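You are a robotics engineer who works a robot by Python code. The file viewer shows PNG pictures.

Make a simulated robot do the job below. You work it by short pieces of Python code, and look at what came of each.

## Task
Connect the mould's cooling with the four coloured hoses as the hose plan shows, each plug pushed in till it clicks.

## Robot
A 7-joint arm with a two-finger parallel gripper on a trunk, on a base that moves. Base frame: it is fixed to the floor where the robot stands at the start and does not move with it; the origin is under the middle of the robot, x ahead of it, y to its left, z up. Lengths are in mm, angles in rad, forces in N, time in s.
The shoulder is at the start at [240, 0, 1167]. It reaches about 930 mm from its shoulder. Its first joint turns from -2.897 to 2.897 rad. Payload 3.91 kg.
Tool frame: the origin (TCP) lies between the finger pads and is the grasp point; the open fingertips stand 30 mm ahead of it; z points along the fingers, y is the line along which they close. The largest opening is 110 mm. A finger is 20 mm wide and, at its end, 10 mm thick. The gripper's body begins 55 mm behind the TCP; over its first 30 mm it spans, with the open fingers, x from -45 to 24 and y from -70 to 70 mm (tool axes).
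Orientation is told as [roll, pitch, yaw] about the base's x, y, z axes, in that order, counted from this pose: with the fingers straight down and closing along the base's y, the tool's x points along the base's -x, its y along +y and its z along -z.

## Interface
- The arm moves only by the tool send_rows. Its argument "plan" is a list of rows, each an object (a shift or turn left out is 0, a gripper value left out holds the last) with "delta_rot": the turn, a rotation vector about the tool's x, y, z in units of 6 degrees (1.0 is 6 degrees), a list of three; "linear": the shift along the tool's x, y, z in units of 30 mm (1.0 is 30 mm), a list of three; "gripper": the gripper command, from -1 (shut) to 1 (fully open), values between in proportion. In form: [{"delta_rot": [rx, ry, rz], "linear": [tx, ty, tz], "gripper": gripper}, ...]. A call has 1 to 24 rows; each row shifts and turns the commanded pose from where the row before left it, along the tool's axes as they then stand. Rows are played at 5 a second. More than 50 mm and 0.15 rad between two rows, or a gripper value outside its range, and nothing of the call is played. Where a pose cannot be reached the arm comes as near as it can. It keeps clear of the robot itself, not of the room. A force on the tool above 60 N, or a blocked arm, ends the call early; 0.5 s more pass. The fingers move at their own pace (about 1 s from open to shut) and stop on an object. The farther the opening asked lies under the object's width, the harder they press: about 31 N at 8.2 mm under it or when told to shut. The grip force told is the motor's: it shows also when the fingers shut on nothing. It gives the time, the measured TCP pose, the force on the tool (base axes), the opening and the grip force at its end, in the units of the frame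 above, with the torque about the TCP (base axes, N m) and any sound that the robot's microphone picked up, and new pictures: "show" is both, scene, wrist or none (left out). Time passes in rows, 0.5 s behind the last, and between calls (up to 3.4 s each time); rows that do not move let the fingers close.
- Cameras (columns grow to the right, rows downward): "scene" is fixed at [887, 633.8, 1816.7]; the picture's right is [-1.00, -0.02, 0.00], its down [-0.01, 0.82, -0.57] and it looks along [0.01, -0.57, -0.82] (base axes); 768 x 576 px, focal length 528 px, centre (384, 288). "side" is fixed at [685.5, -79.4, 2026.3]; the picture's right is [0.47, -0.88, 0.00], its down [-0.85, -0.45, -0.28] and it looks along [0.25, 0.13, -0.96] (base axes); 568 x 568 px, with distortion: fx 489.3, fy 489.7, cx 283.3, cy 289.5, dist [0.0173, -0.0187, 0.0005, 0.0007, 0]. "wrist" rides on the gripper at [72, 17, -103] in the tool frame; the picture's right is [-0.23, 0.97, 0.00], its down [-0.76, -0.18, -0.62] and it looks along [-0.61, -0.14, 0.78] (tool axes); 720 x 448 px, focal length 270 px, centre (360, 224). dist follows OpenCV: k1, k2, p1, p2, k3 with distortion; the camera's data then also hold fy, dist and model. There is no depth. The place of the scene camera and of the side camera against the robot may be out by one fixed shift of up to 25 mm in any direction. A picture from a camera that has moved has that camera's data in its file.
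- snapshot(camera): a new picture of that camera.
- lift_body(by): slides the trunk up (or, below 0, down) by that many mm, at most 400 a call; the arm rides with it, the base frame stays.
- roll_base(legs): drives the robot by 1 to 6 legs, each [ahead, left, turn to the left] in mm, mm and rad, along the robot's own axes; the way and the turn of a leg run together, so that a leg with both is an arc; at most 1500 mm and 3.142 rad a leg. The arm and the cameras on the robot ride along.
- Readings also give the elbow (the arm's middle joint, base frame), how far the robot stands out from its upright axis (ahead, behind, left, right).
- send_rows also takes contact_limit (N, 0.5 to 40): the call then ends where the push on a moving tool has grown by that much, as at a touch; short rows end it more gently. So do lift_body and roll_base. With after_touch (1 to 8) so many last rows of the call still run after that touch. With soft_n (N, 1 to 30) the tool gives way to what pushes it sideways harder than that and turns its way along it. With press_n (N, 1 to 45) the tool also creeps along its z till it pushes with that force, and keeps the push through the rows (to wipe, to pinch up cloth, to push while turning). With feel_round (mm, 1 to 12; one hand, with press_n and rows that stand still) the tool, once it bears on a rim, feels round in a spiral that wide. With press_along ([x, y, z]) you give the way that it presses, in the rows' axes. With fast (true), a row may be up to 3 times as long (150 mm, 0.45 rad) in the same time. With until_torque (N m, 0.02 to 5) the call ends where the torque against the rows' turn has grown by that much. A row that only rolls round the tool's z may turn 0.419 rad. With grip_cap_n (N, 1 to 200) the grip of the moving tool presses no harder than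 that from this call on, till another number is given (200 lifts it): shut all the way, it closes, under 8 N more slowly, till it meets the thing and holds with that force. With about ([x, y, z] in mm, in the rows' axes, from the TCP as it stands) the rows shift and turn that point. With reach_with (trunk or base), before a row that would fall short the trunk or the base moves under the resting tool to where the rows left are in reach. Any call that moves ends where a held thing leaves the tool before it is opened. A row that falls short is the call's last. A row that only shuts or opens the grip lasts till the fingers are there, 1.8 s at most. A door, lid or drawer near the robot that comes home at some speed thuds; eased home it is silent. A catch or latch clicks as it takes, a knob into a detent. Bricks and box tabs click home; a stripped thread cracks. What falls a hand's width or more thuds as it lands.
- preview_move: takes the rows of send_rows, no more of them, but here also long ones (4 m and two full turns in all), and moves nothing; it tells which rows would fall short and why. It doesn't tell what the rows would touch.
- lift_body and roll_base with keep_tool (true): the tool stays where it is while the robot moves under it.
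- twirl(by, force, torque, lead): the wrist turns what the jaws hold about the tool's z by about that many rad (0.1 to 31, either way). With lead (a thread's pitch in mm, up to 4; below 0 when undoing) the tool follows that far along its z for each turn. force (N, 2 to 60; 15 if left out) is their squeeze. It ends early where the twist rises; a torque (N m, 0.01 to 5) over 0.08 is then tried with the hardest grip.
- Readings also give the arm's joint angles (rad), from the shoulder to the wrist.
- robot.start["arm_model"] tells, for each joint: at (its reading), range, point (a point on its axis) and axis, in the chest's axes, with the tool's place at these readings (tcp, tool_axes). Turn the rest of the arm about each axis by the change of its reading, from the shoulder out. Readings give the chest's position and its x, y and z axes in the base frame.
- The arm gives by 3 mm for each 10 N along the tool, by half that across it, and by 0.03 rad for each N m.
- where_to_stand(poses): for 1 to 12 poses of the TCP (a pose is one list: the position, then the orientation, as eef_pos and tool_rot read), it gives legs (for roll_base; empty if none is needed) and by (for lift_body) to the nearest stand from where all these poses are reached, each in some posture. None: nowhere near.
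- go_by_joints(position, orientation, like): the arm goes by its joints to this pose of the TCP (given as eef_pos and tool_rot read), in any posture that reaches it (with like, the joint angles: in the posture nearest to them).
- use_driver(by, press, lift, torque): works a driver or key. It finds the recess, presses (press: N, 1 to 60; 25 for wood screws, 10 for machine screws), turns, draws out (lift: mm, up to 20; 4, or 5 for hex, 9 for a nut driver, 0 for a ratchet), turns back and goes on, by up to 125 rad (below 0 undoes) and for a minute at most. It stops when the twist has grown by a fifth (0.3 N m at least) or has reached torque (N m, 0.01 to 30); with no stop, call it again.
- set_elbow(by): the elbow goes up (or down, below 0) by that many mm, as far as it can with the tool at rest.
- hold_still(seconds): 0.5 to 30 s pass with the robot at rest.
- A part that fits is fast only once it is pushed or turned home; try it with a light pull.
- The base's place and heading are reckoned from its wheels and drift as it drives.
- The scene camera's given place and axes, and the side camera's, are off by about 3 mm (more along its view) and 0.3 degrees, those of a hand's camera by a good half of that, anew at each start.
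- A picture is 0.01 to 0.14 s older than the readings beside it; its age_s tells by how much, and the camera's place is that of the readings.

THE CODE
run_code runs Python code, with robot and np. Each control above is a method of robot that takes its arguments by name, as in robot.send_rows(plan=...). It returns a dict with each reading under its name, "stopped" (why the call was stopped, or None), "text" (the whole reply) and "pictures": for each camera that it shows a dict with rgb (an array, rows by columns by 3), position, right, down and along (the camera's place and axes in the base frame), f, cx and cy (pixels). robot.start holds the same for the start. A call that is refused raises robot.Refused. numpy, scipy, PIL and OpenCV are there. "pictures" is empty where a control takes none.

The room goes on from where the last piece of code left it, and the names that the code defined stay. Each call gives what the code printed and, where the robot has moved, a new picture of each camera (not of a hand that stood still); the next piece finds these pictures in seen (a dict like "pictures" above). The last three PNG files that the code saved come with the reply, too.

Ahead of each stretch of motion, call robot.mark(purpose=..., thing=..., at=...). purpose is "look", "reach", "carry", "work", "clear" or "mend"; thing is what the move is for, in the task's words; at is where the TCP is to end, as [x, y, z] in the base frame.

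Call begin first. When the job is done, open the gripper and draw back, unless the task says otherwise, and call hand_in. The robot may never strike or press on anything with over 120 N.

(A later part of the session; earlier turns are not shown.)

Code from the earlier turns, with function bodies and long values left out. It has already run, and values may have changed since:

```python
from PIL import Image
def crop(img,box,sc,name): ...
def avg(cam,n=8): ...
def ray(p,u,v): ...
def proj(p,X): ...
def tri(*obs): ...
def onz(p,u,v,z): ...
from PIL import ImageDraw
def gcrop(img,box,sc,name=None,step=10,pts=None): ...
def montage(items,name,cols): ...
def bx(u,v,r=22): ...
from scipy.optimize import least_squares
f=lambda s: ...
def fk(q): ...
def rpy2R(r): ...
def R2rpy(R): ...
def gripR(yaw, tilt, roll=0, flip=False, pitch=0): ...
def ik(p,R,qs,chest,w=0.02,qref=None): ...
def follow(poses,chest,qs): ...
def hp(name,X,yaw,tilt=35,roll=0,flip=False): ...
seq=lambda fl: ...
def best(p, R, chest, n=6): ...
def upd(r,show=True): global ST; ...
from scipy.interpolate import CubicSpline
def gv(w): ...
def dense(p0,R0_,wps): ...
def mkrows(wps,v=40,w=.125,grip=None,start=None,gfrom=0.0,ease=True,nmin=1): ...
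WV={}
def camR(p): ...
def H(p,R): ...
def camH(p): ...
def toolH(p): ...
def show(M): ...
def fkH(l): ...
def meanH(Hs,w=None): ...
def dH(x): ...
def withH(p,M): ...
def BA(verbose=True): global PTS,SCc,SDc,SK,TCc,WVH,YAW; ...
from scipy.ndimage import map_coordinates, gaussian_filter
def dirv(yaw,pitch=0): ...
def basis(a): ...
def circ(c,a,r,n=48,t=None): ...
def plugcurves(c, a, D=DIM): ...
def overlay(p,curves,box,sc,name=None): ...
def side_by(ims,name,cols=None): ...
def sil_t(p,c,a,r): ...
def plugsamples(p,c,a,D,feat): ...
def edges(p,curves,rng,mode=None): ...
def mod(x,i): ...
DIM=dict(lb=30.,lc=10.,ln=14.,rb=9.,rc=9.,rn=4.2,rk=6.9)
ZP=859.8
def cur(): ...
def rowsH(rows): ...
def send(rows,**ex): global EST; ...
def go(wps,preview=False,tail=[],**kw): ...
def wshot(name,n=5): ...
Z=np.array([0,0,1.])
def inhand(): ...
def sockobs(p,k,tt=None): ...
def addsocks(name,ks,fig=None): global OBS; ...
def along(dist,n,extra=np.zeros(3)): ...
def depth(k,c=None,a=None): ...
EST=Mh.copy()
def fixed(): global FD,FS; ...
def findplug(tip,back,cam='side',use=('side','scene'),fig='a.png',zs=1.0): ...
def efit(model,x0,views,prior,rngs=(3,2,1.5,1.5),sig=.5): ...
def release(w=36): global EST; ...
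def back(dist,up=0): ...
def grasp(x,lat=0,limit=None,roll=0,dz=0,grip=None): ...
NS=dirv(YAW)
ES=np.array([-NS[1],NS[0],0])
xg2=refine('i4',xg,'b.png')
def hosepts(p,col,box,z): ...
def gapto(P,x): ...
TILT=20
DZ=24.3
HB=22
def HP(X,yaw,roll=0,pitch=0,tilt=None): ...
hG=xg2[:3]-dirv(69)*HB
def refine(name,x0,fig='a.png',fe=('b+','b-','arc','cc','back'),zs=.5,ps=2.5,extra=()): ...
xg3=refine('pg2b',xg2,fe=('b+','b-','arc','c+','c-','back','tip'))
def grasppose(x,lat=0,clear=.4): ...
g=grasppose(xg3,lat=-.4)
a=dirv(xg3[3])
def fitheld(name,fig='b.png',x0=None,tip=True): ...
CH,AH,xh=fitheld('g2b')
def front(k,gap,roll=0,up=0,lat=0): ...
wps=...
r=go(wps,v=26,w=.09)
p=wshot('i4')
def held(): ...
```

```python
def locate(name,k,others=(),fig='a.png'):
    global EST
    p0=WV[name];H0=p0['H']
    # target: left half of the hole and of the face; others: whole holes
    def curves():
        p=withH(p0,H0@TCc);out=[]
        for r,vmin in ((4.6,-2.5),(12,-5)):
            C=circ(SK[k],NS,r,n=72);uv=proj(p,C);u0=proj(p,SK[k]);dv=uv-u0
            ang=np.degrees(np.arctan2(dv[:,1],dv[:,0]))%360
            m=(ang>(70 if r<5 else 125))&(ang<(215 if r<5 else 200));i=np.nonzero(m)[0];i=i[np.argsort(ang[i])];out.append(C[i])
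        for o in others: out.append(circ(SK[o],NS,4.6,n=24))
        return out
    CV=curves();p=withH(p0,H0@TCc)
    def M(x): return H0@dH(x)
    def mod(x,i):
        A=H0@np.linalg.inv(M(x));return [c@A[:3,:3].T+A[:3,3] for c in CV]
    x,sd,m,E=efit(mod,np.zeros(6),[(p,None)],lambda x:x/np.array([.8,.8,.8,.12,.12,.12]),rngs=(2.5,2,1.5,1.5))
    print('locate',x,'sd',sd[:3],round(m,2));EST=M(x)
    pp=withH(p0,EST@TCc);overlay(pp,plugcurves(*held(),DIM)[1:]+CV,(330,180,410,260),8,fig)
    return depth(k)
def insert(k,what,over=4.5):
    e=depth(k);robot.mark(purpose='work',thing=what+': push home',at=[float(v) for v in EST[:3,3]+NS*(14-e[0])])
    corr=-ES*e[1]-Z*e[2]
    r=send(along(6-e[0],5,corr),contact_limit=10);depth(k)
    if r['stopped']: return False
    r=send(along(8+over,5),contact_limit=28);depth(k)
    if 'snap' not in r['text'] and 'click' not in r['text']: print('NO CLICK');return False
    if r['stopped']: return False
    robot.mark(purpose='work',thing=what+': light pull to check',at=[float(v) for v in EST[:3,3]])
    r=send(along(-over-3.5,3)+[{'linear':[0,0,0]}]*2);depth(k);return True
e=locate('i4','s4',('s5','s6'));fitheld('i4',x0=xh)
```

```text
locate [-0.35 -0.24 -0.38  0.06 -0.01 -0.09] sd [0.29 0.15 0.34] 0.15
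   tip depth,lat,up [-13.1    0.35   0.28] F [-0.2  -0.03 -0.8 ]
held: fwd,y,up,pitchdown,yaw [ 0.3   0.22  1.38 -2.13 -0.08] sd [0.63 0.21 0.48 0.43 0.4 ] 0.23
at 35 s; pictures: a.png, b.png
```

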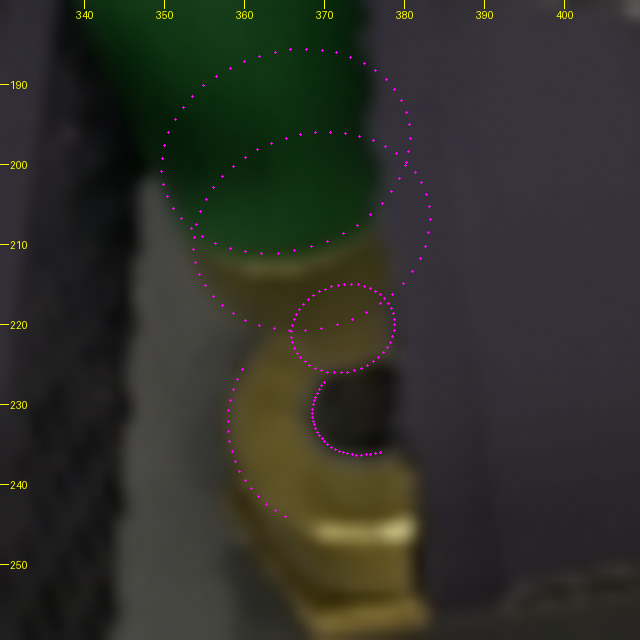

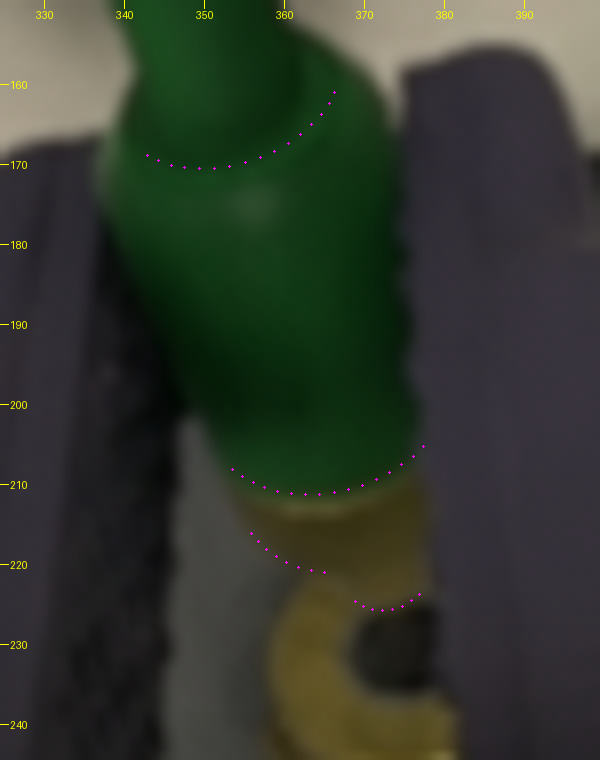

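```python
fixed()
def toolpts(P): return np.array(P)@EST[:3,:3].T+EST[:3,3]
box=[np.array([toolpts([[x,y,z]])[0] for x in np.linspace(-45,24,12)]) for y in (-20,20) for z in (-55,-85)]
side_by([overlay(FS,box+[circ(SK['s1'],NS,12)],(315,190,435,300),7),overlay(FD,box,(270,270,360,355),8.5)],'a.png')
```

```text
at 35 s; pictures: a.png
```

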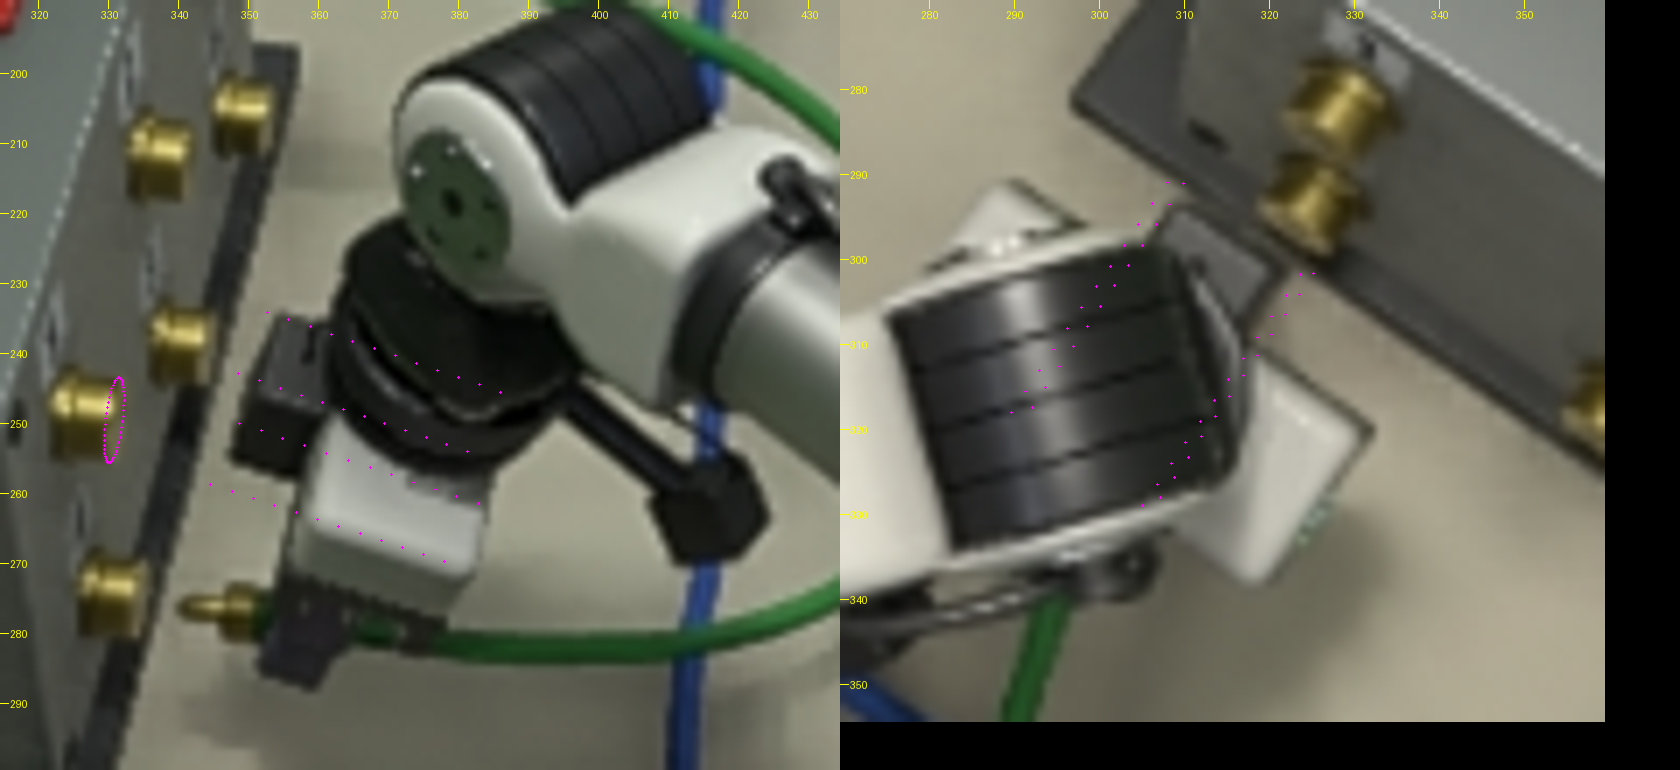

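```python
ok=insert('s4','green hose, plug in socket 4');print(ok)
```

```text
tip depth,lat,up [-13.1    0.35   0.28] F [-0.2  -0.03 -0.8 ]
t: 36.7 | eef_pos: [960.0, -16.0, 932.4] | tool_rot: [-0.003, -0.321, -0.145] | ft_force: [-5.4, 0.3, -1.0] | torque: [0.05, 0.11, 0.01] | width: 17.3 | grip_force: 31.1 | joint angles: [-0.754, 1.485, 1.593, 1.52, -1.295, -1.285, -0.654] | elbow: [612.4, 220.1, 1138.7] | joints allow a turn about the tool's z of: [3.665, -2.443] | chest position: [227.1, -0.1, 1170.7]
   est [960.89 -15.34 932.18  -0.18 -18.53  -8.25] meas-pred [-2.47  0.15 -0.03]
   tip depth,lat,up [ 4.29 -0.16 -0.17] F [-5.39 -0.5  -1.  ]
t: 38.1 | eef_pos: [970.0, -16.1, 932.3] | tool_rot: [-0.001, -0.311, -0.144] | ft_force: [-14.7, 2.5, -0.3] | torque: [0.02, 0.28, -0.01] | width: 17.3 | grip_force: 31.0 | joint angles: [-0.724, 1.482, 1.585, 1.468, -1.304, -1.292, -0.628] | elbow: [619.1, 209.7, 1140.2] | joints allow a turn about the tool's z of: [3.665, -2.443] | chest position: [226.6, 0.1, 1170.7] | heard: snap
   est [969.26 -15.66 931.99  -0.1  -17.86  -8.25] meas-pred [-4.    1.52 -0.19]
   tip depth,lat,up [12.35  0.81 -0.88] F [-14.91   0.3   -0.3 ]
t: 39.2 | eef_pos: [969.6, -15.9, 931.1] | tool_rot: [-0.004, -0.331, -0.143] | ft_force: [5.2, 0.1, -0.8] | mean force: [5.24, -0.34, -1.82] | torque: [-0.03, -0.04, 0.0] | width: 17.3 | grip_force: 31.2 | joint angles: [-0.738, 1.478, 1.585, 1.491, -1.288, -1.279, -0.642] | elbow: [615.9, 214.8, 1138.5] | joints allow a turn about the tool's z of: [3.665, -2.443] | chest position: [228.1, -0.7, 1170.4]
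   est [969.06 -16.33 931.11  -0.25 -18.92  -8.18] meas-pred [ 7.72 -1.85 -0.88]
   tip depth,lat,up [12.66  0.09 -0.94] F [ 5.23  0.44 -1.82]
True
at 39 s; pictures: scene, wrist, side
```

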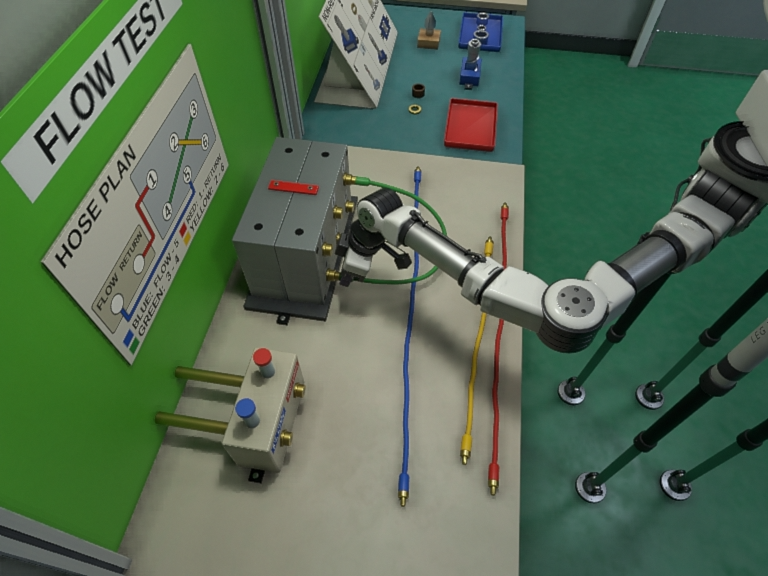

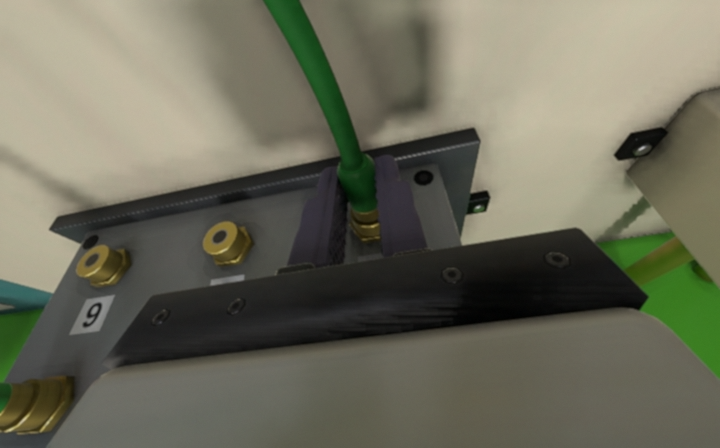

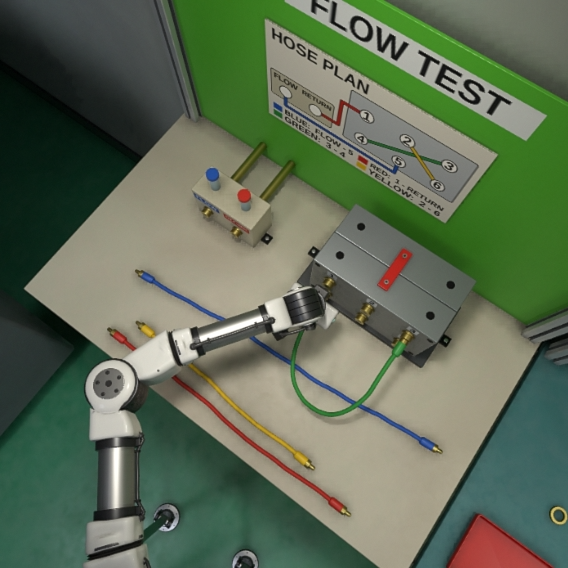

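```python
fixed()
xb=findplug((135,270.8),(152.2,280.6),fig='b.png')
def pregrasp(x,h=26):
    g=grasppose([*x[:4],0]);return g[0]+Z*h,g[1]
pre=pregrasp(xb)
wps=[back(35,3),HP((935,40,985),5),HP((875,270,950),62),pre]
go(wps,preview=True)
robot.mark(purpose='clear',thing='green hose, plug in socket 4',at=[float(v) for v in wps[0][0]])
release(36)
robot.mark(purpose='reach',thing='blue hose, left plug',at=[float(v) for v in pre[0]-Z*26])
wps[0]=back(35,3)
go(wps,v=42,w=.13)
p=wshot('pb1')
FE=('b+','b-','arc','c+','c-','back','tip')
xb2=refine('pb1',xb,fe=FE,ps=1)
```

```text
plug [856.73 410.63 859.18  86.65   0.36] sd [0.24 0.37 0.65 0.69 1.88] 0.17
17 rows every row is in reach
t: 41.2 | eef_pos: [969.1, -15.8, 937.0] | tool_rot: [-0.004, -0.329, -0.143] | ft_force: [-0.9, 0.4, -0.1] | mean force: [-0.44, 0.04, -0.28] | torque: [0.01, -0.01, -0.03] | width: 35.7 | grip_force: 0.0 | joint angles: [-0.738, 1.484, 1.576, 1.492, -1.293, -1.29, -0.641] | elbow: [617.2, 214.6, 1139.7] | joints allow a turn about the tool's z of: [3.665, -2.443] | chest position: [227.6, 0.1, 1169.3]
   est [968.47 -15.75 937.01  -0.21 -18.85  -8.13] meas-pred [-0.6   0.57  5.9 ]
t: 45.4 | eef_pos: [854.1, 380.0, 903.5] | tool_rot: [0.004, -0.349, 1.509] | ft_force: [0.7, -0.3, 0.3] | torque: [0.0, 0.0, -0.02] | width: 35.7 | grip_force: 0.0 | joint angles: [-1.199, 1.464, 1.632, 1.316, -1.134, -1.518, -1.66] | elbow: [492.0, 318.2, 1132.9] | joints allow a turn about the tool's z of: [4.712, -2.269] | chest position: [227.7, 0.2, 1169.3]
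   est [853.73 380.68 903.25   0.3  -20.03  86.5 ] meas-pred [-1.22  0.31 -5.39]
refined [857.24 410.59 859.47  86.34  -1.61   0.     0.     0.  ] sd [0.2  0.57 0.43 0.41 0.5 ] 0.18
at 45 s; pictures: scene, wrist, side, b.png, a.png
```

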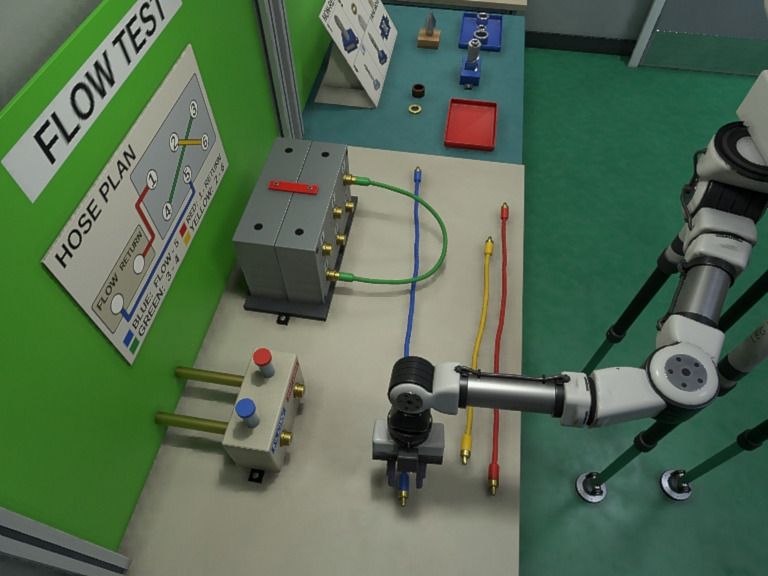

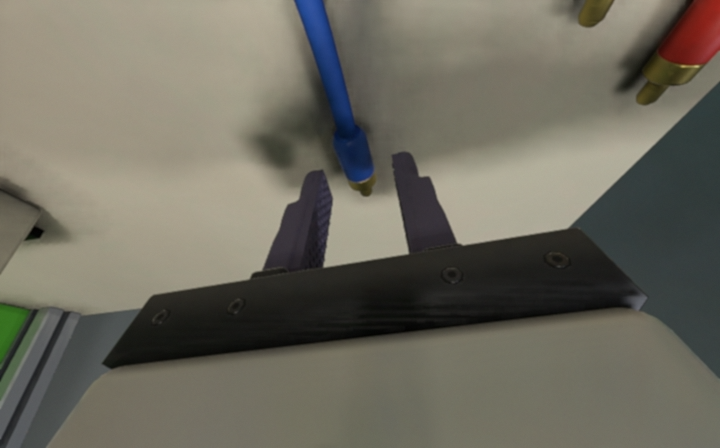

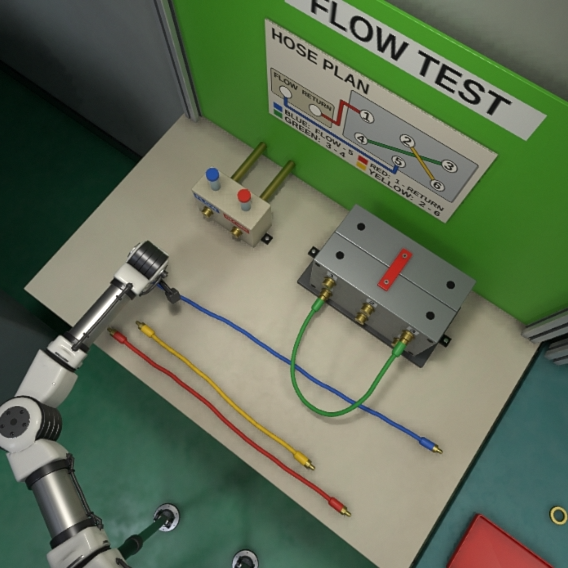

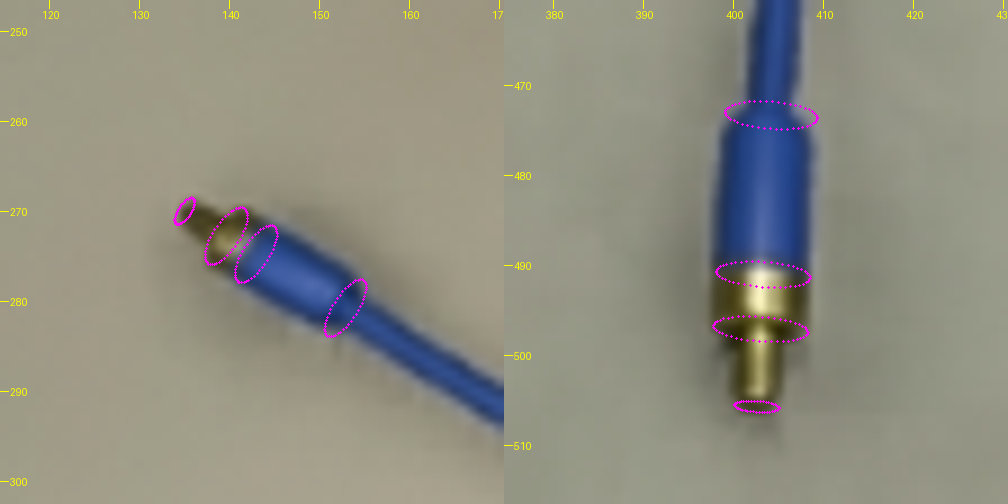

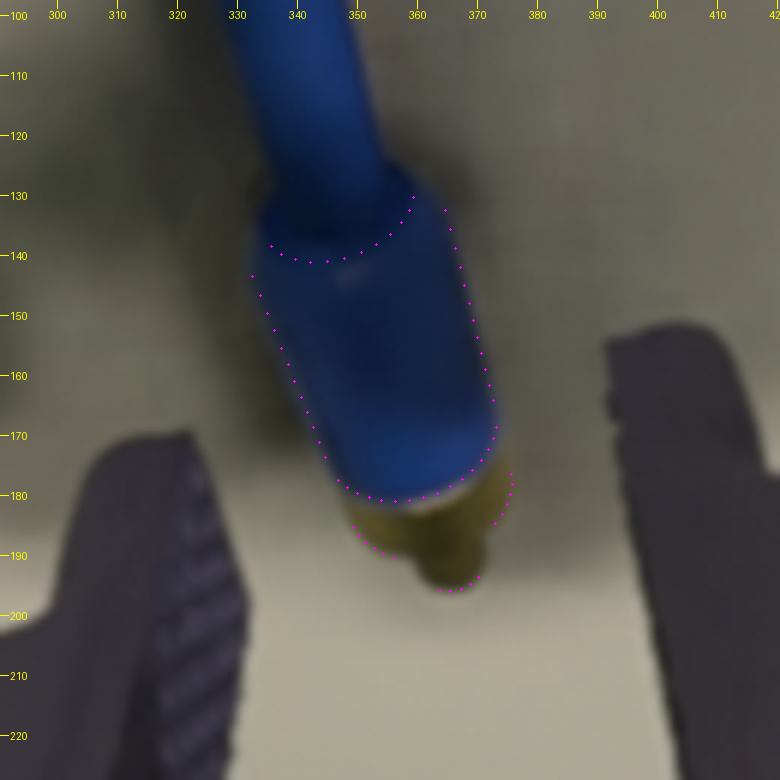

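```python
def pick(x,name,lat=0,grip=None,limit=7):
    global CH,AH,xh
    g=grasppose(x,lat=lat)
    r=go([g],v=9,grip=grip,contact_limit=limit)
    if r['stopped'] or r['ft_force'][2]>3: print('LOAD');return False
    send([{'gripper':-1}]);wshot(name);CH,AH,xh=fitheld(name);return True
xb2[4]=0
print(pick(xb2,'gb1',grip=28))
```

```text
t: 46.9 | eef_pos: [855.0, 380.1, 884.3] | tool_rot: [-0.002, -0.349, 1.505] | ft_force: [-0.4, 0.2, -0.9] | torque: [-0.03, -0.02, 0.01] | width: 28.4 | grip_force: 0.1 | joint angles: [-1.197, 1.433, 1.642, 1.307, -1.107, -1.487, -1.658] | elbow: [492.8, 318.2, 1117.9] | joints allow a turn about the tool's z of: [4.712, -2.094] | chest position: [227.6, 0.2, 1169.3]
   est [855.31 380.24 883.27  -0.13 -20.    86.25] meas-pred [ 0.01 -0.15  0.95]
t: 47.6 | eef_pos: [855.1, 380.0, 884.2] | tool_rot: [-0.002, -0.349, 1.505] | ft_force: [0.4, 1.2, 0.1] | mean force: [-0.27, 0.02, -0.06] | torque: [0.03, 0.03, 0.01] | width: 17.7 | grip_force: 30.7 | joint angles: [-1.197, 1.433, 1.642, 1.307, -1.107, -1.487, -1.658] | elbow: [492.8, 318.2, 1117.9] | joints allow a turn about the tool's z of: [4.712, -2.094] | chest position: [227.7, 0.1, 1169.3]
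   est [855.35 380.16 883.43  -0.17 -20.    86.22] meas-pred [ 0.06 -0.12  0.23]
held: fwd,y,up,pitchdown,yaw [-0.07  0.01 -0.64  1.45 -0.11] sd [0.65 0.23 0.5  0.63 0.45] 0.13
True
at 48 s; pictures: scene, wrist, side, b.png
```

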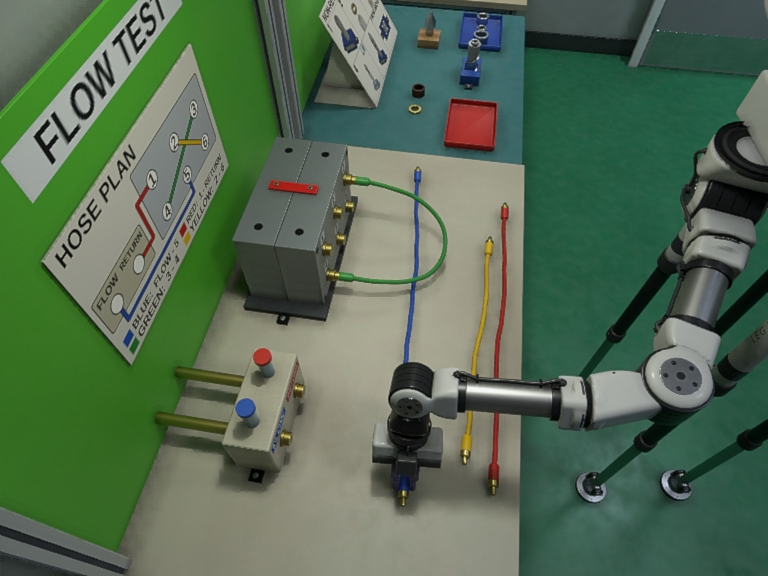

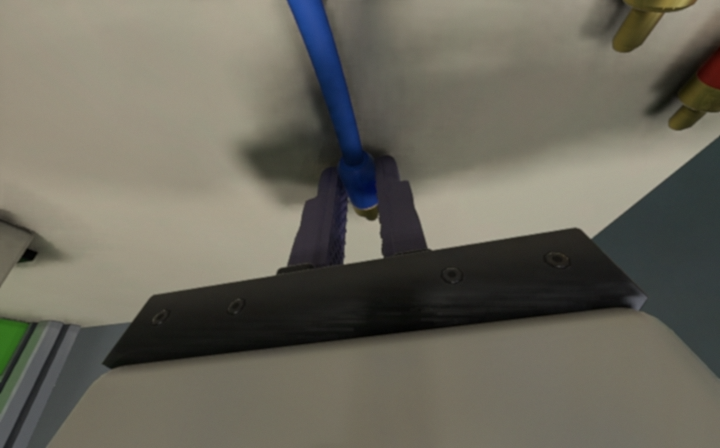

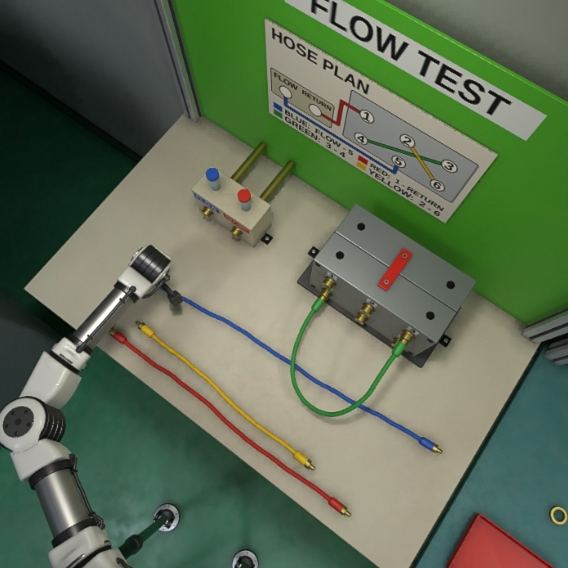

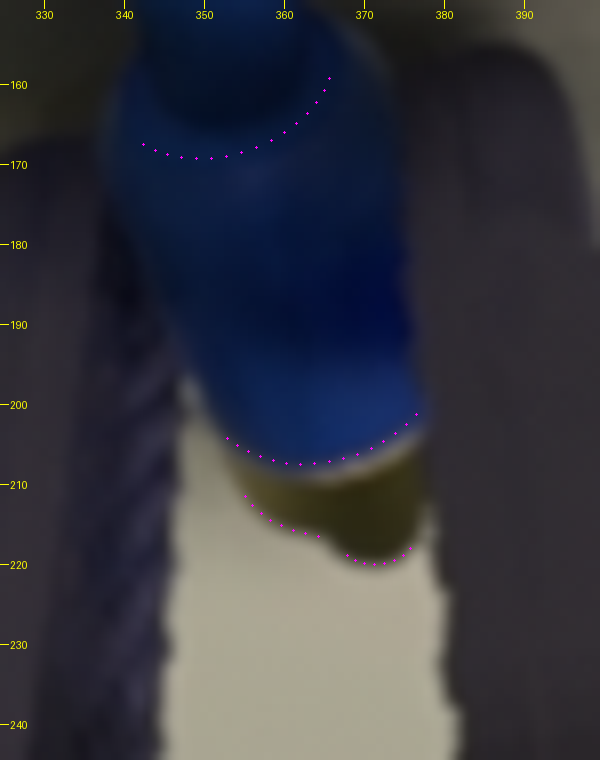

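```python
A0=np.array([-np.cos(np.radians(TILT)),0,np.sin(np.radians(TILT))]);AH=A0.copy()
robot.mark(purpose='carry',thing='blue hose, left plug to FLOW',at=[float(v) for v in front('flow',-13)[0]])
wps=[HP((860,390,888),82),HP((915,372,914),42),HP(SK['flow']-NS*72+ES*4+Z*1,0),front('flow',14)]
r=go(wps,v=26,w=.10)
p=wshot('iF')
e=locate('iF','flow',('ret',));_=fitheld('iF',x0=xh)
```

```text
t: 51.9 | eef_pos: [995.3, 339.2, 934.0] | tool_rot: [0.002, -0.353, -0.144] | ft_force: [0.1, 0.1, -0.7] | torque: [-0.03, -0.04, 0.06] | width: 17.7 | grip_force: 31.5 | joint angles: [-0.922, 1.447, 1.435, 0.791, -1.487, -1.239, 0.298] | elbow: [573.5, 263.0, 1129.6] | joints allow a turn about the tool's z of: [2.618, -3.316] | chest position: [227.6, 0.2, 1169.3]
   est [994.32 338.29 934.29   0.08 -20.18  -8.3 ] meas-pred [ 0.4   1.44 -0.46]
locate [-1.19 -1.73 -0.09  0.02 -0.02 -0.01] sd [0.33 0.2  0.4 ] 0.15
   tip depth,lat,up [-12.69  -0.54   0.34] F [ 0.08  0.11 -0.7 ]
held: fwd,y,up,pitchdown,yaw [ 0.05  0.33 -0.63 -0.19 -0.17] sd [0.63 0.21 0.51 0.4  0.4 ] 0.34
at 52 s; pictures: scene, wrist, side, a.png, b.png
```

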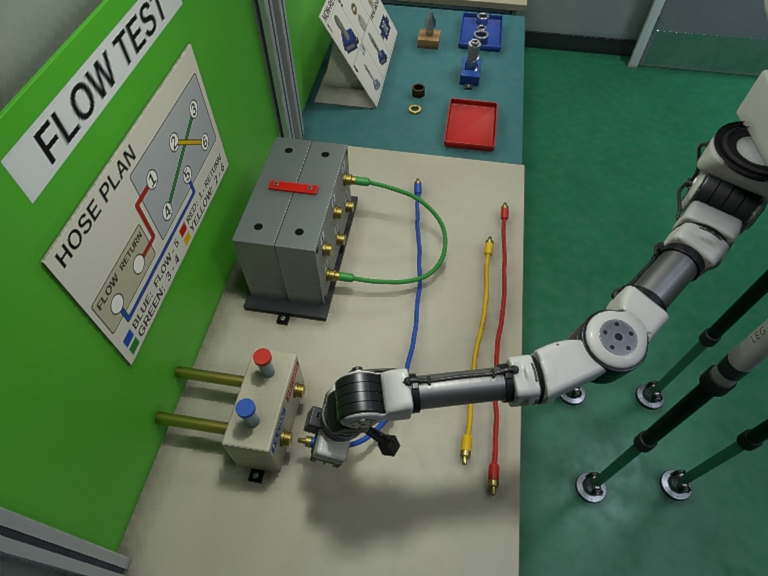

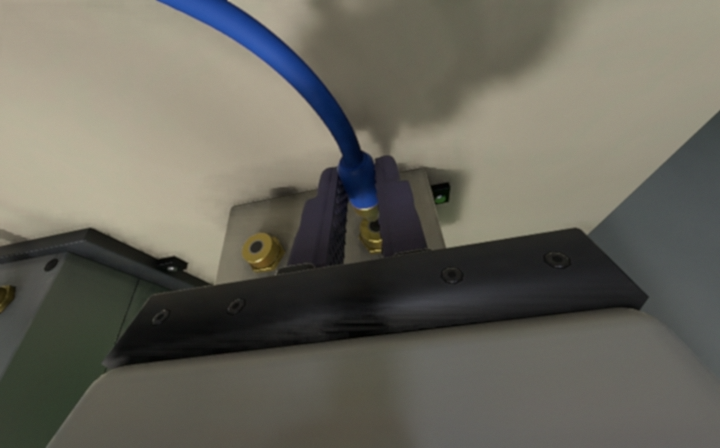

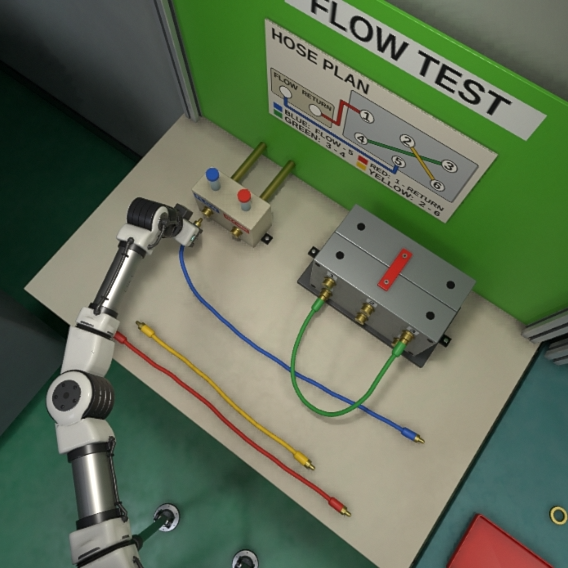

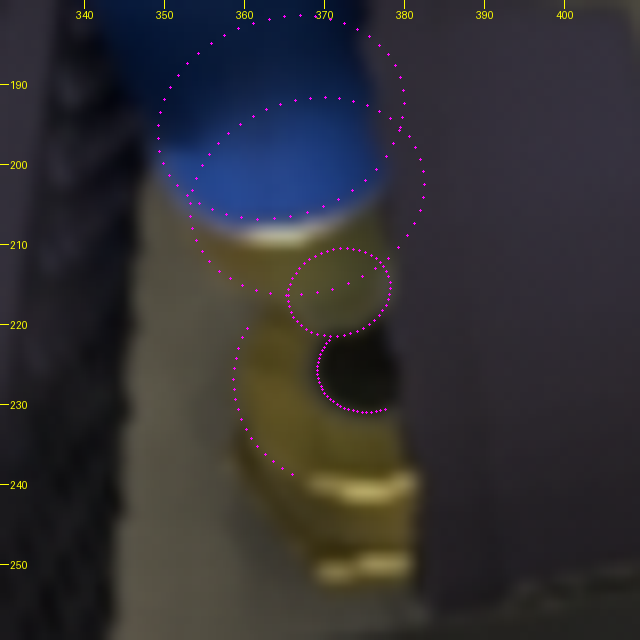

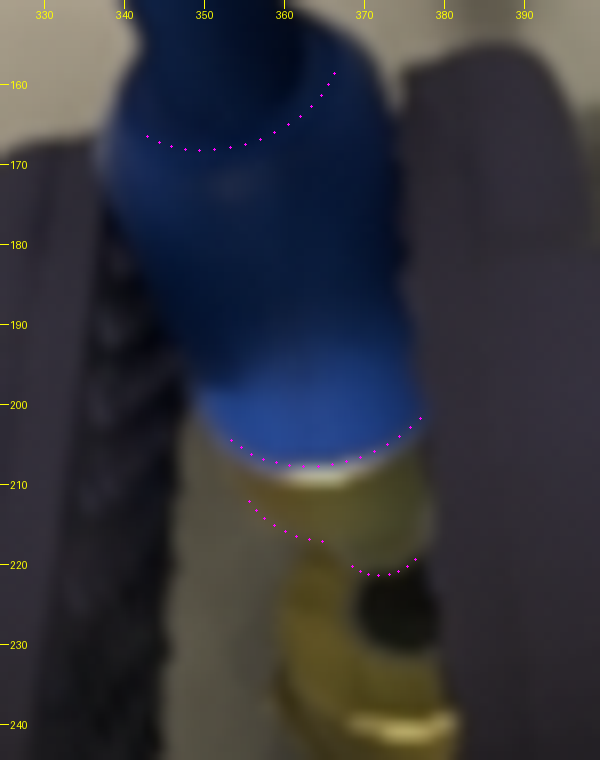

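```python
CH=(CH+_[0])/2
ok=insert('flow','blue hose, plug in FLOW');print(ok)
```

```text
tip depth,lat,up [-12.63  -0.39   0.66] F [ 0.08  0.11 -0.7 ]
t: 53.2 | eef_pos: [1011.4, 336.1, 934.3] | tool_rot: [0.0, -0.351, -0.143] | ft_force: [-5.9, 0.1, 0.2] | torque: [-0.04, 0.09, 0.03] | width: 17.6 | grip_force: 30.8 | joint angles: [-0.827, 1.454, 1.414, 0.635, -1.497, -1.241, 0.365] | elbow: [595.9, 241.7, 1132.5] | joints allow a turn about the tool's z of: [2.618, -3.316] | chest position: [227.2, -0.0, 1169.4]
   est [1010.7   335.93  933.99    0.05  -20.08   -8.2 ] meas-pred [-2.93  1.89 -0.13]
   tip depth,lat,up [ 2.78  1.49 -0.23] F [-5.85 -0.77  0.2 ]
t: 54.6 | eef_pos: [1021.4, 334.6, 934.1] | tool_rot: [-0.004, -0.339, -0.14] | ft_force: [-12.0, -1.2, 0.9] | torque: [-0.01, 0.27, -0.05] | width: 17.4 | grip_force: 30.8 | joint angles: [-0.74, 1.466, 1.393, 0.476, -1.51, -1.251, 0.436] | elbow: [616.2, 215.3, 1140.0] | joints allow a turn about the tool's z of: [2.443, -3.316] | chest position: [227.2, -0.5, 1170.2] | heard: snap
   est [1021.37  334.71  934.35   -0.14  -19.66   -8.08] meas-pred [-2.55  0.94  0.55]
   tip depth,lat,up [13.33  1.83 -0.19] F [-11.69  -2.96   0.9 ]
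t: 55.6 | eef_pos: [1020.5, 334.5, 933.9] | tool_rot: [0.006, -0.354, -0.143] | ft_force: [7.6, 2.4, -0.2] | mean force: [8.48, 2.35, 0.1] | torque: [0.06, -0.26, 0.2] | width: 17.4 | grip_force: 30.4 | joint angles: [-0.787, 1.457, 1.398, 0.567, -1.494, -1.234, 0.393] | elbow: [605.4, 229.6, 1133.5] | joints allow a turn about the tool's z of: [2.618, -3.316] | chest position: [229.7, -0.5, 1168.3]
   est [1020.39  334.46  933.41    0.3   -20.39   -8.19] meas-pred [ 6.94 -1.43 -0.94]
   tip depth,lat,up [12.7   1.65 -0.56] F [8.04 3.58 0.1 ]
True
at 56 s; pictures: scene, wrist, side
```

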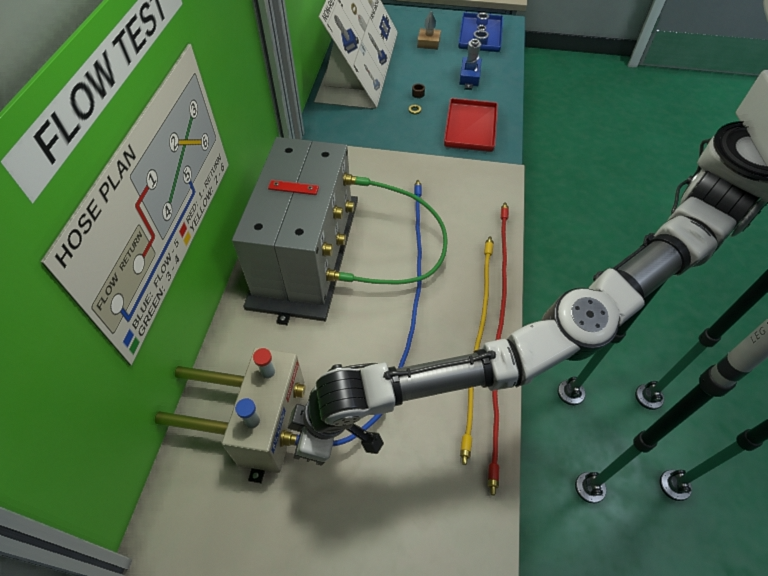

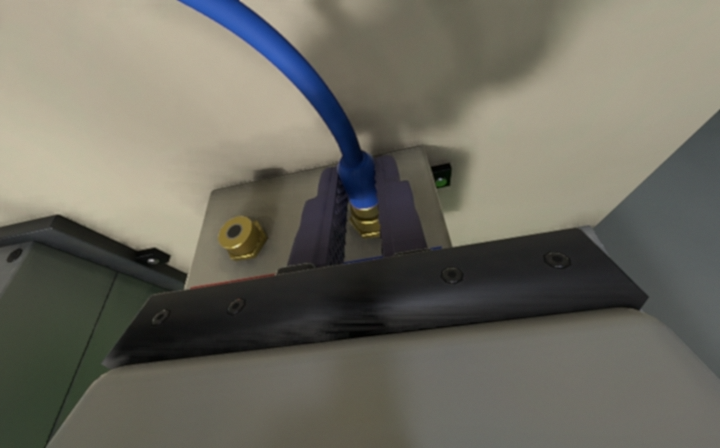

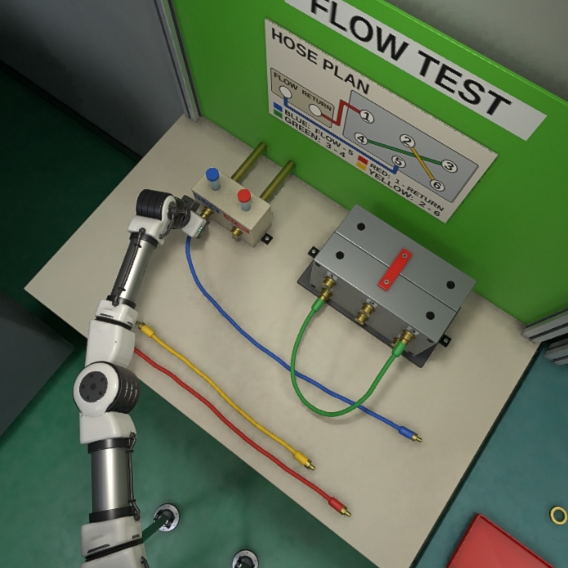

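```python
for k in ('ret','flow'): SK[k]=SK[k]+ES*1.5
fixed()
from scipy.spatial import cKDTree
from scipy.interpolate import splprep,splev
def cmask(p,col):
    im=p['rgb'].astype(float);r,g,b=im[...,0],im[...,1],im[...,2]
    return {'blue':(b>r*1.5+5)&(b>g*1.2),'green':(g>r*1.35+3)&(g>b*1.35)&(b>.5*r),'red':(r>g*1.9)&(r>b*1.9),'yellow':(r>b*2.2)&(g>b*1.8)&(r>g*1.05)}[col]
def centre2d(p,col,clicks):
    m=cmask(p,col);v,u=np.nonzero(m);P=np.stack([u,v],1).astype(float);tr=cKDTree(P)
    tck,_=splprep(np.array(clicks,float).T,s=0,k=min(3,len(clicks)-1));C=np.array(splev(np.linspace(0,1,150),tck)).T
    for it in range(3):
        t=np.gradient(C,axis=0);t/=np.linalg.norm(t,axis=1)[:,None];n=np.stack([-t[:,1],t[:,0]],1);o=np.zeros(len(C))
        for i,c in enumerate(C):
            j=tr.query_ball_point(c,6 if it==0 else 4.5)
            if len(j)>6: o[i]=((P[j]-c)@n[i]).mean()
        C=C+gaussian_filter(o,3)[:,None]*n
    return C
def fit3d(C1,C2,init,fix=(True,True)):
    t1,t2=cKDTree(C1),cKDTree(C2);init=np.array(init,float);n=len(init)
    def curve(x): return CubicSpline(np.linspace(0,1,n),x.reshape(n,3))(np.linspace(0,1,60))
    def dist(C,tr,uv):
        _,j=tr.query(uv);t=np.gradient(C,axis=0);t/=np.linalg.norm(t,axis=1)[:,None];d=uv-C[j];return d[:,0]*t[j,1]-d[:,1]*t[j,0]
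    def f(x):
        X=curve(x);Q=x.reshape(n,3);l=np.linalg.norm(np.diff(Q,axis=0),axis=1)
        return np.concatenate([dist(C1,t1,proj(FS,X)),dist(C2,t2,proj(FD,X)),(Q[0]-init[0])*fix[0],(Q[-1]-init[-1])*fix[1],(l-l.mean())*.1,np.diff(Q[:,2],2)*.1])
    s=least_squares(f,init.ravel());X=curve(s.x);print('rms',np.sqrt(np.mean(s.fun**2)),'len',np.linalg.norm(np.diff(X,axis=0),axis=1).sum());return X
C1=centre2d(FS,'green',[(367,181),(400,189),(428,205),(444,232),(443,260),(425,278),(390,282),(353,277)])
C2=centre2d(FD,'green',[(396,355),(378,380),(355,405),(330,414),(305,402),(293,372),(300,335),(316,310)])
GR=fit3d(C1,C2,[SK['s3']-NS*41,(865,-200,985),(800,-185,960),(755,-135,940),(755,-65,920),(815,-20,910),(890,-10,910),SK['s4']-NS*41])
print(GR[::4]-[0,0,850.8])
xb=findplug((421,441),(402,429.5),fig='b.png')
g=grasppose([*xb[:4],0]);print('camera at grasp',g[0]+g[1]@TCc[:3,3]-[0,0,850.8])
```

```text
rms 0.29175771683323853 len 489.89924669350125
[[ 930.07 -212.43  144.51]
 [ 894.97 -206.96  137.29]
 [ 863.84 -203.82  127.66]
 [ 835.81 -199.73  115.8 ]
 [ 810.02 -191.43  101.84]
 [ 786.16 -175.97   86.09]
 [ 768.26 -152.96   70.03]
 [ 761.92 -123.45   55.66]
 [ 767.57  -91.68   44.62]
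 [ 782.53  -63.7    38.22]
 [ 804.89  -42.2    36.55]
 [ 833.46  -27.09   38.67]
 [ 866.44  -17.84   43.45]
 [ 901.35  -13.54   49.57]
 [ 935.67  -13.28   55.72]]
plug [ 815.78 -348.3   858.92  -90.66    0.53] sd [0.31 0.52 0.68 0.85 1.85] 0.21
camera at grasp [ 833.91 -216.92  104.17]
at 56 s; pictures: b.png
```

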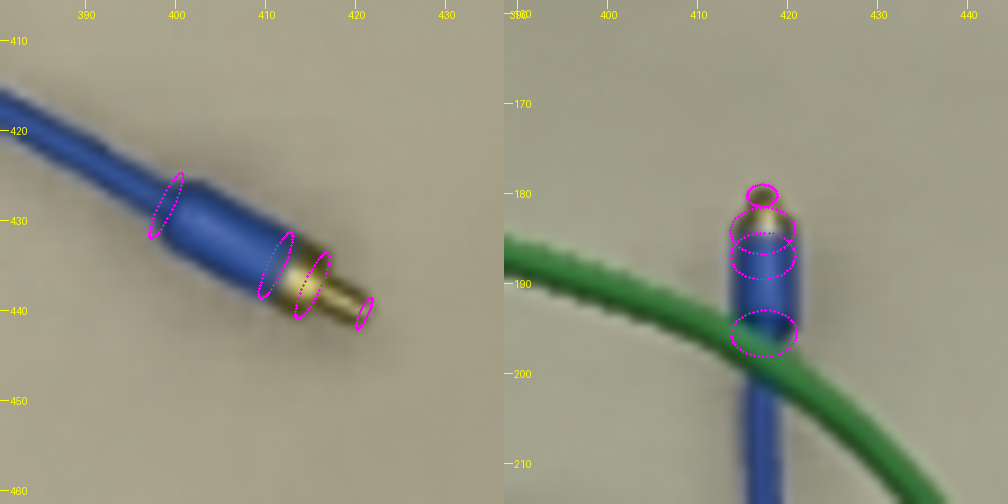

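```python
ZT=850.8
def resample(X,n):
    s=np.concatenate([[0],np.cumsum(np.linalg.norm(np.diff(X,axis=0),axis=1))]);return CubicSpline(s,X)(np.linspace(0,s[-1],n))
class Sim:
    def __init__(s,Lg): s.h={};s.w=1/Lg**3   # EI=1
    def add(s,name,X,L,ends):
        n=int(round(L/22));Y=resample(np.array(X,float),n+1);l=L/n
        a=Y[0]-Y[1];b=Y[-1]-Y[-2];Y=np.vstack([Y[0]+a,Y,Y[-1]+b]);s.h[name]=dict(X=Y,l=l,ends=[None,None])
        for i,e in enumerate(ends): s.clamp(name,i,e)
    def clamp(s,name,i,e): s.h[name]['ends'][i]=e  # e=(back point, plug direction)
    def step(s,iters=12,mu=.6):
        names=list(s.h);off=np.cumsum([0]+[len(s.h[k]['X']) for k in names]);X=np.vstack([s.h[k]['X'] for k in names]);X0=X.copy();N=len(X);I3=np.eye(3)
        K=np.zeros((N,N));segs=[];Ls=[];hid=[];W=np.zeros(N);pin=[]
        for j,k in enumerate(names):
            h=s.h[k];n=len(h['X']);o=off[j];D=np.diff(np.eye(n),2,axis=0);K[o:o+n,o:o+n]=D.T@D/h['l']**3;W[o:o+n]=s.w*h['l']
            segs+=[(o+i,o+i+1) for i in range(n-1)];Ls+=[h['l']]*(n-1);hid+=[j]*(n-1)
            for e,(i0,i1) in zip(h['ends'],((o,o+1),(o+n-1,o+n-2))):
                if e is not None: pin+=[(i1,e[0]),(i0,e[0]+e[1]*h['l'])]
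                else: W[i0]*=4
        segs=np.array(segs);Ls=np.array(Ls);hid=np.array(hid);K3=np.kron(K,I3);ks=3e-3;kc=2e-4;kp=1e-1
        for it in range(iters):
            Hh=K3.copy();g=K@X;g[:,2]+=W
            e=X[segs[:,1]]-X[segs[:,0]];le=np.linalg.norm(e,axis=1);t=e/le[:,None];f=ks*(le-Ls)
            np.add.at(g,segs[:,1],f[:,None]*t);np.add.at(g,segs[:,0],-f[:,None]*t)
            for (a,b),tt,ff,ll in zip(segs,t,f,le):
                B=ks*np.outer(tt,tt)+max(ff,0)/ll*(I3-np.outer(tt,tt));A=slice(3*a,3*a+3);Bb=slice(3*b,3*b+3);Hh[A,A]+=B;Hh[Bb,Bb]+=B;Hh[A,Bb]-=B;Hh[Bb,A]-=B
            dg=np.full((N,3),2e-8);pen=np.maximum(0,ZT+5-X[:,2]);g[:,2]-=kc*pen;dg[:,2]+=kc*(X[:,2]<ZT+5.02)
            dxy=(X-X0)[:,:2];wf=mu*np.minimum(kc*pen,5*W)/np.sqrt((dxy**2).sum(1)+.3**2);g[:,:2]+=wf[:,None]*dxy;dg[:,:2]+=wf[:,None]
            for i,q in pin: g[i]+=kp*(X[i]-q);dg[i]+=kp
            mid=X[segs].mean(1)
            for a,b in cKDTree(mid).query_pairs(32):
                if hid[a]==hid[b]: continue
                p1,d1,p2,d2=X[segs[a,0]],e[a],X[segs[b,0]],e[b];r_=p1-p2;A_,B_,C_=d1@d1,d1@d2,d2@d2;den=A_*C_-B_*B_
                u=np.clip((B_*(d2@r_)-C_*(d1@r_))/den,0,1) if den>1e-6 else .5;v=np.clip((B_*u+d2@r_)/C_,0,1);u=np.clip((B_*v-d1@r_)/A_,0,1)
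                dv=r_+u*d1-v*d2;dd=np.linalg.norm(dv)
                if dd<10.3:
                    nn=dv/dd;idx=[*segs[a],*segs[b]];cf=np.array([1-u,u,v-1,-v]);J=np.zeros((N,3));J[idx]=cf[:,None]*nn;g-=kc*max(0,10-dd)*J;ii=np.nonzero(J.ravel())[0];Hh[np.ix_(ii,ii)]+=kc*np.outer(J.ravel()[ii],J.ravel()[ii])
            Hh[np.diag_indices(3*N)]+=dg.ravel();dx=-np.linalg.solve(Hh,g.ravel()).reshape(N,3);m=np.abs(dx).max();X=X+dx*min(1,3/m)
            if m<.1: break
        for j,k in enumerate(names): s.h[k]['X']=X[off[j]:off[j+1]]
def sockend(k): return (SK[k]-NS*41,NS.copy())
import time
for Lg in (130,160,190,220):
    sm=Sim(Lg);sm.add('green',GR,490,[sockend('s3'),sockend('s4')])
    for i in range(5): sm.step()
    Y=sm.h['green']['X'];print(Lg,Y[:,2].min()-ZT,Y[Y[:,0].argmin()]-[0,0,ZT])
def flat(col,clicks):
    C=centre2d(FD,col,clicks);return np.array([onz(FD,u,v,ZT+5) for u,v in C[::5]])
p_=WV['i4'];M=p_['H'];print(proj(FS,M[:3,:3]@TCc[:3,3]+M[:3,3]),proj(FS,M[:3,:3]@(TCc[:3,3]-TCc[:3,2]*14)+M[:3,3]))
```

```text
130 4.868098989475129 [ 779.85 -116.6    14.79]
160 22.701729022241352 [ 769.4  -108.81   36.51]
190 41.66971390234551 [ 761.97 -120.35   69.88]
220 50.89957513824345 [ 759.39 -115.5    83.81]
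[408.85 263.01] [414.92 262.13]
at 56 s; pictures: none, as the robot has not moved
```

```python
import copy
YL=flat('yellow',[(152,334.5),(180,358),(208,378),(232,404),(265,428),(295.3,453.3)])
RD=flat('red',[(124.4,340.5),(150,364),(185,388),(215,410),(250,440),(290,470),(329.6,499.5)])
BL=flat('blue',[(215,310),(245,338),(280,364),(320,385),(365,410),(402,429.5)])
BL=np.vstack([SK['flow']-NS*41,[955,325,897],[900,275,872],BL])
sm=Sim(180);sm.add('green',GR,490,[sockend('s3'),sockend('s4')]);sm.add('blue',BL,735,[sockend('flow'),None])
sm.add('yellow',YL,437,[None,None]);sm.add('red',RD,597,[None,None])
for i in range(4): sm.step()
COL={'green':(0,160,0),'blue':(0,0,255),'yellow':(220,170,0),'red':(220,0,0)}
def draw(sm,title='',extra=None):
    im=Image.new('RGB',(480,330),(235,235,225));d=ImageDraw.Draw(im);f=lambda P:((480-P[1])*.55,(1090-P[0])*.55)
    d.line([f((690.8,645)),f((538,-427))],fill=0)
    for k in SK: d.line([f(SK[k]),f(SK[k]-NS*41)],fill=(120,100,0),width=6)
    S=[]
    for k,h in sm.h.items():
        X=h['X'];S+=[((X[i,2]+X[i+1,2])/2,X[i],X[i+1],k) for i in range(len(X)-1)]
    for z,a,b,k in sorted(S,key=lambda t:t[0]): d.line([f(a),f(b)],fill=COL[k],width=int(2+(z-ZT)/30))
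    d.text((4,4),title,fill=0);return im
def simcarry(sm,name,end,pts,nf=8):
    # pts: hold point x,y,z,yaw
    sm=copy.deepcopy(sm);pts=np.array(pts,float);from scipy.interpolate import PchipInterpolator
    s=np.concatenate([[0],np.cumsum(np.maximum(np.linalg.norm(np.diff(pts[:,:3],axis=0),axis=1),np.abs(np.diff(pts[:,3]))*1.5))]);n=int(s[-1]/4);Q=PchipInterpolator(s,pts)(np.linspace(0,s[-1],n));ims=[]
    for i,q in enumerate(Q):
        a=dirv(q[3]);sm.clamp(name,end,(q[:3]-a*18,a));sm.step()
        if (i+1) in np.round(np.linspace(0,n,nf+1)[1:]): ims.append(draw(sm,str(np.round(q-[0,0,ZT,0]))))
    return sm,ims
t=time.time()
h5=SK['s5']-NS*22
pts=[(816,-326,860,-91),(790,-310,880,-88),(725,-235,900,-75),(705,-165,935,-55),(760,-120,965,-32),(860,-103,945,-14),(*(h5-NS*28),-8.5),(*h5,-8.5)]
sm2,ims=simcarry(sm,'blue',1,pts,9);side_by(ims,'a.png',3);print(time.time()-t)
```

```text
2.924490451812744
at 56 s; pictures: a.png
```

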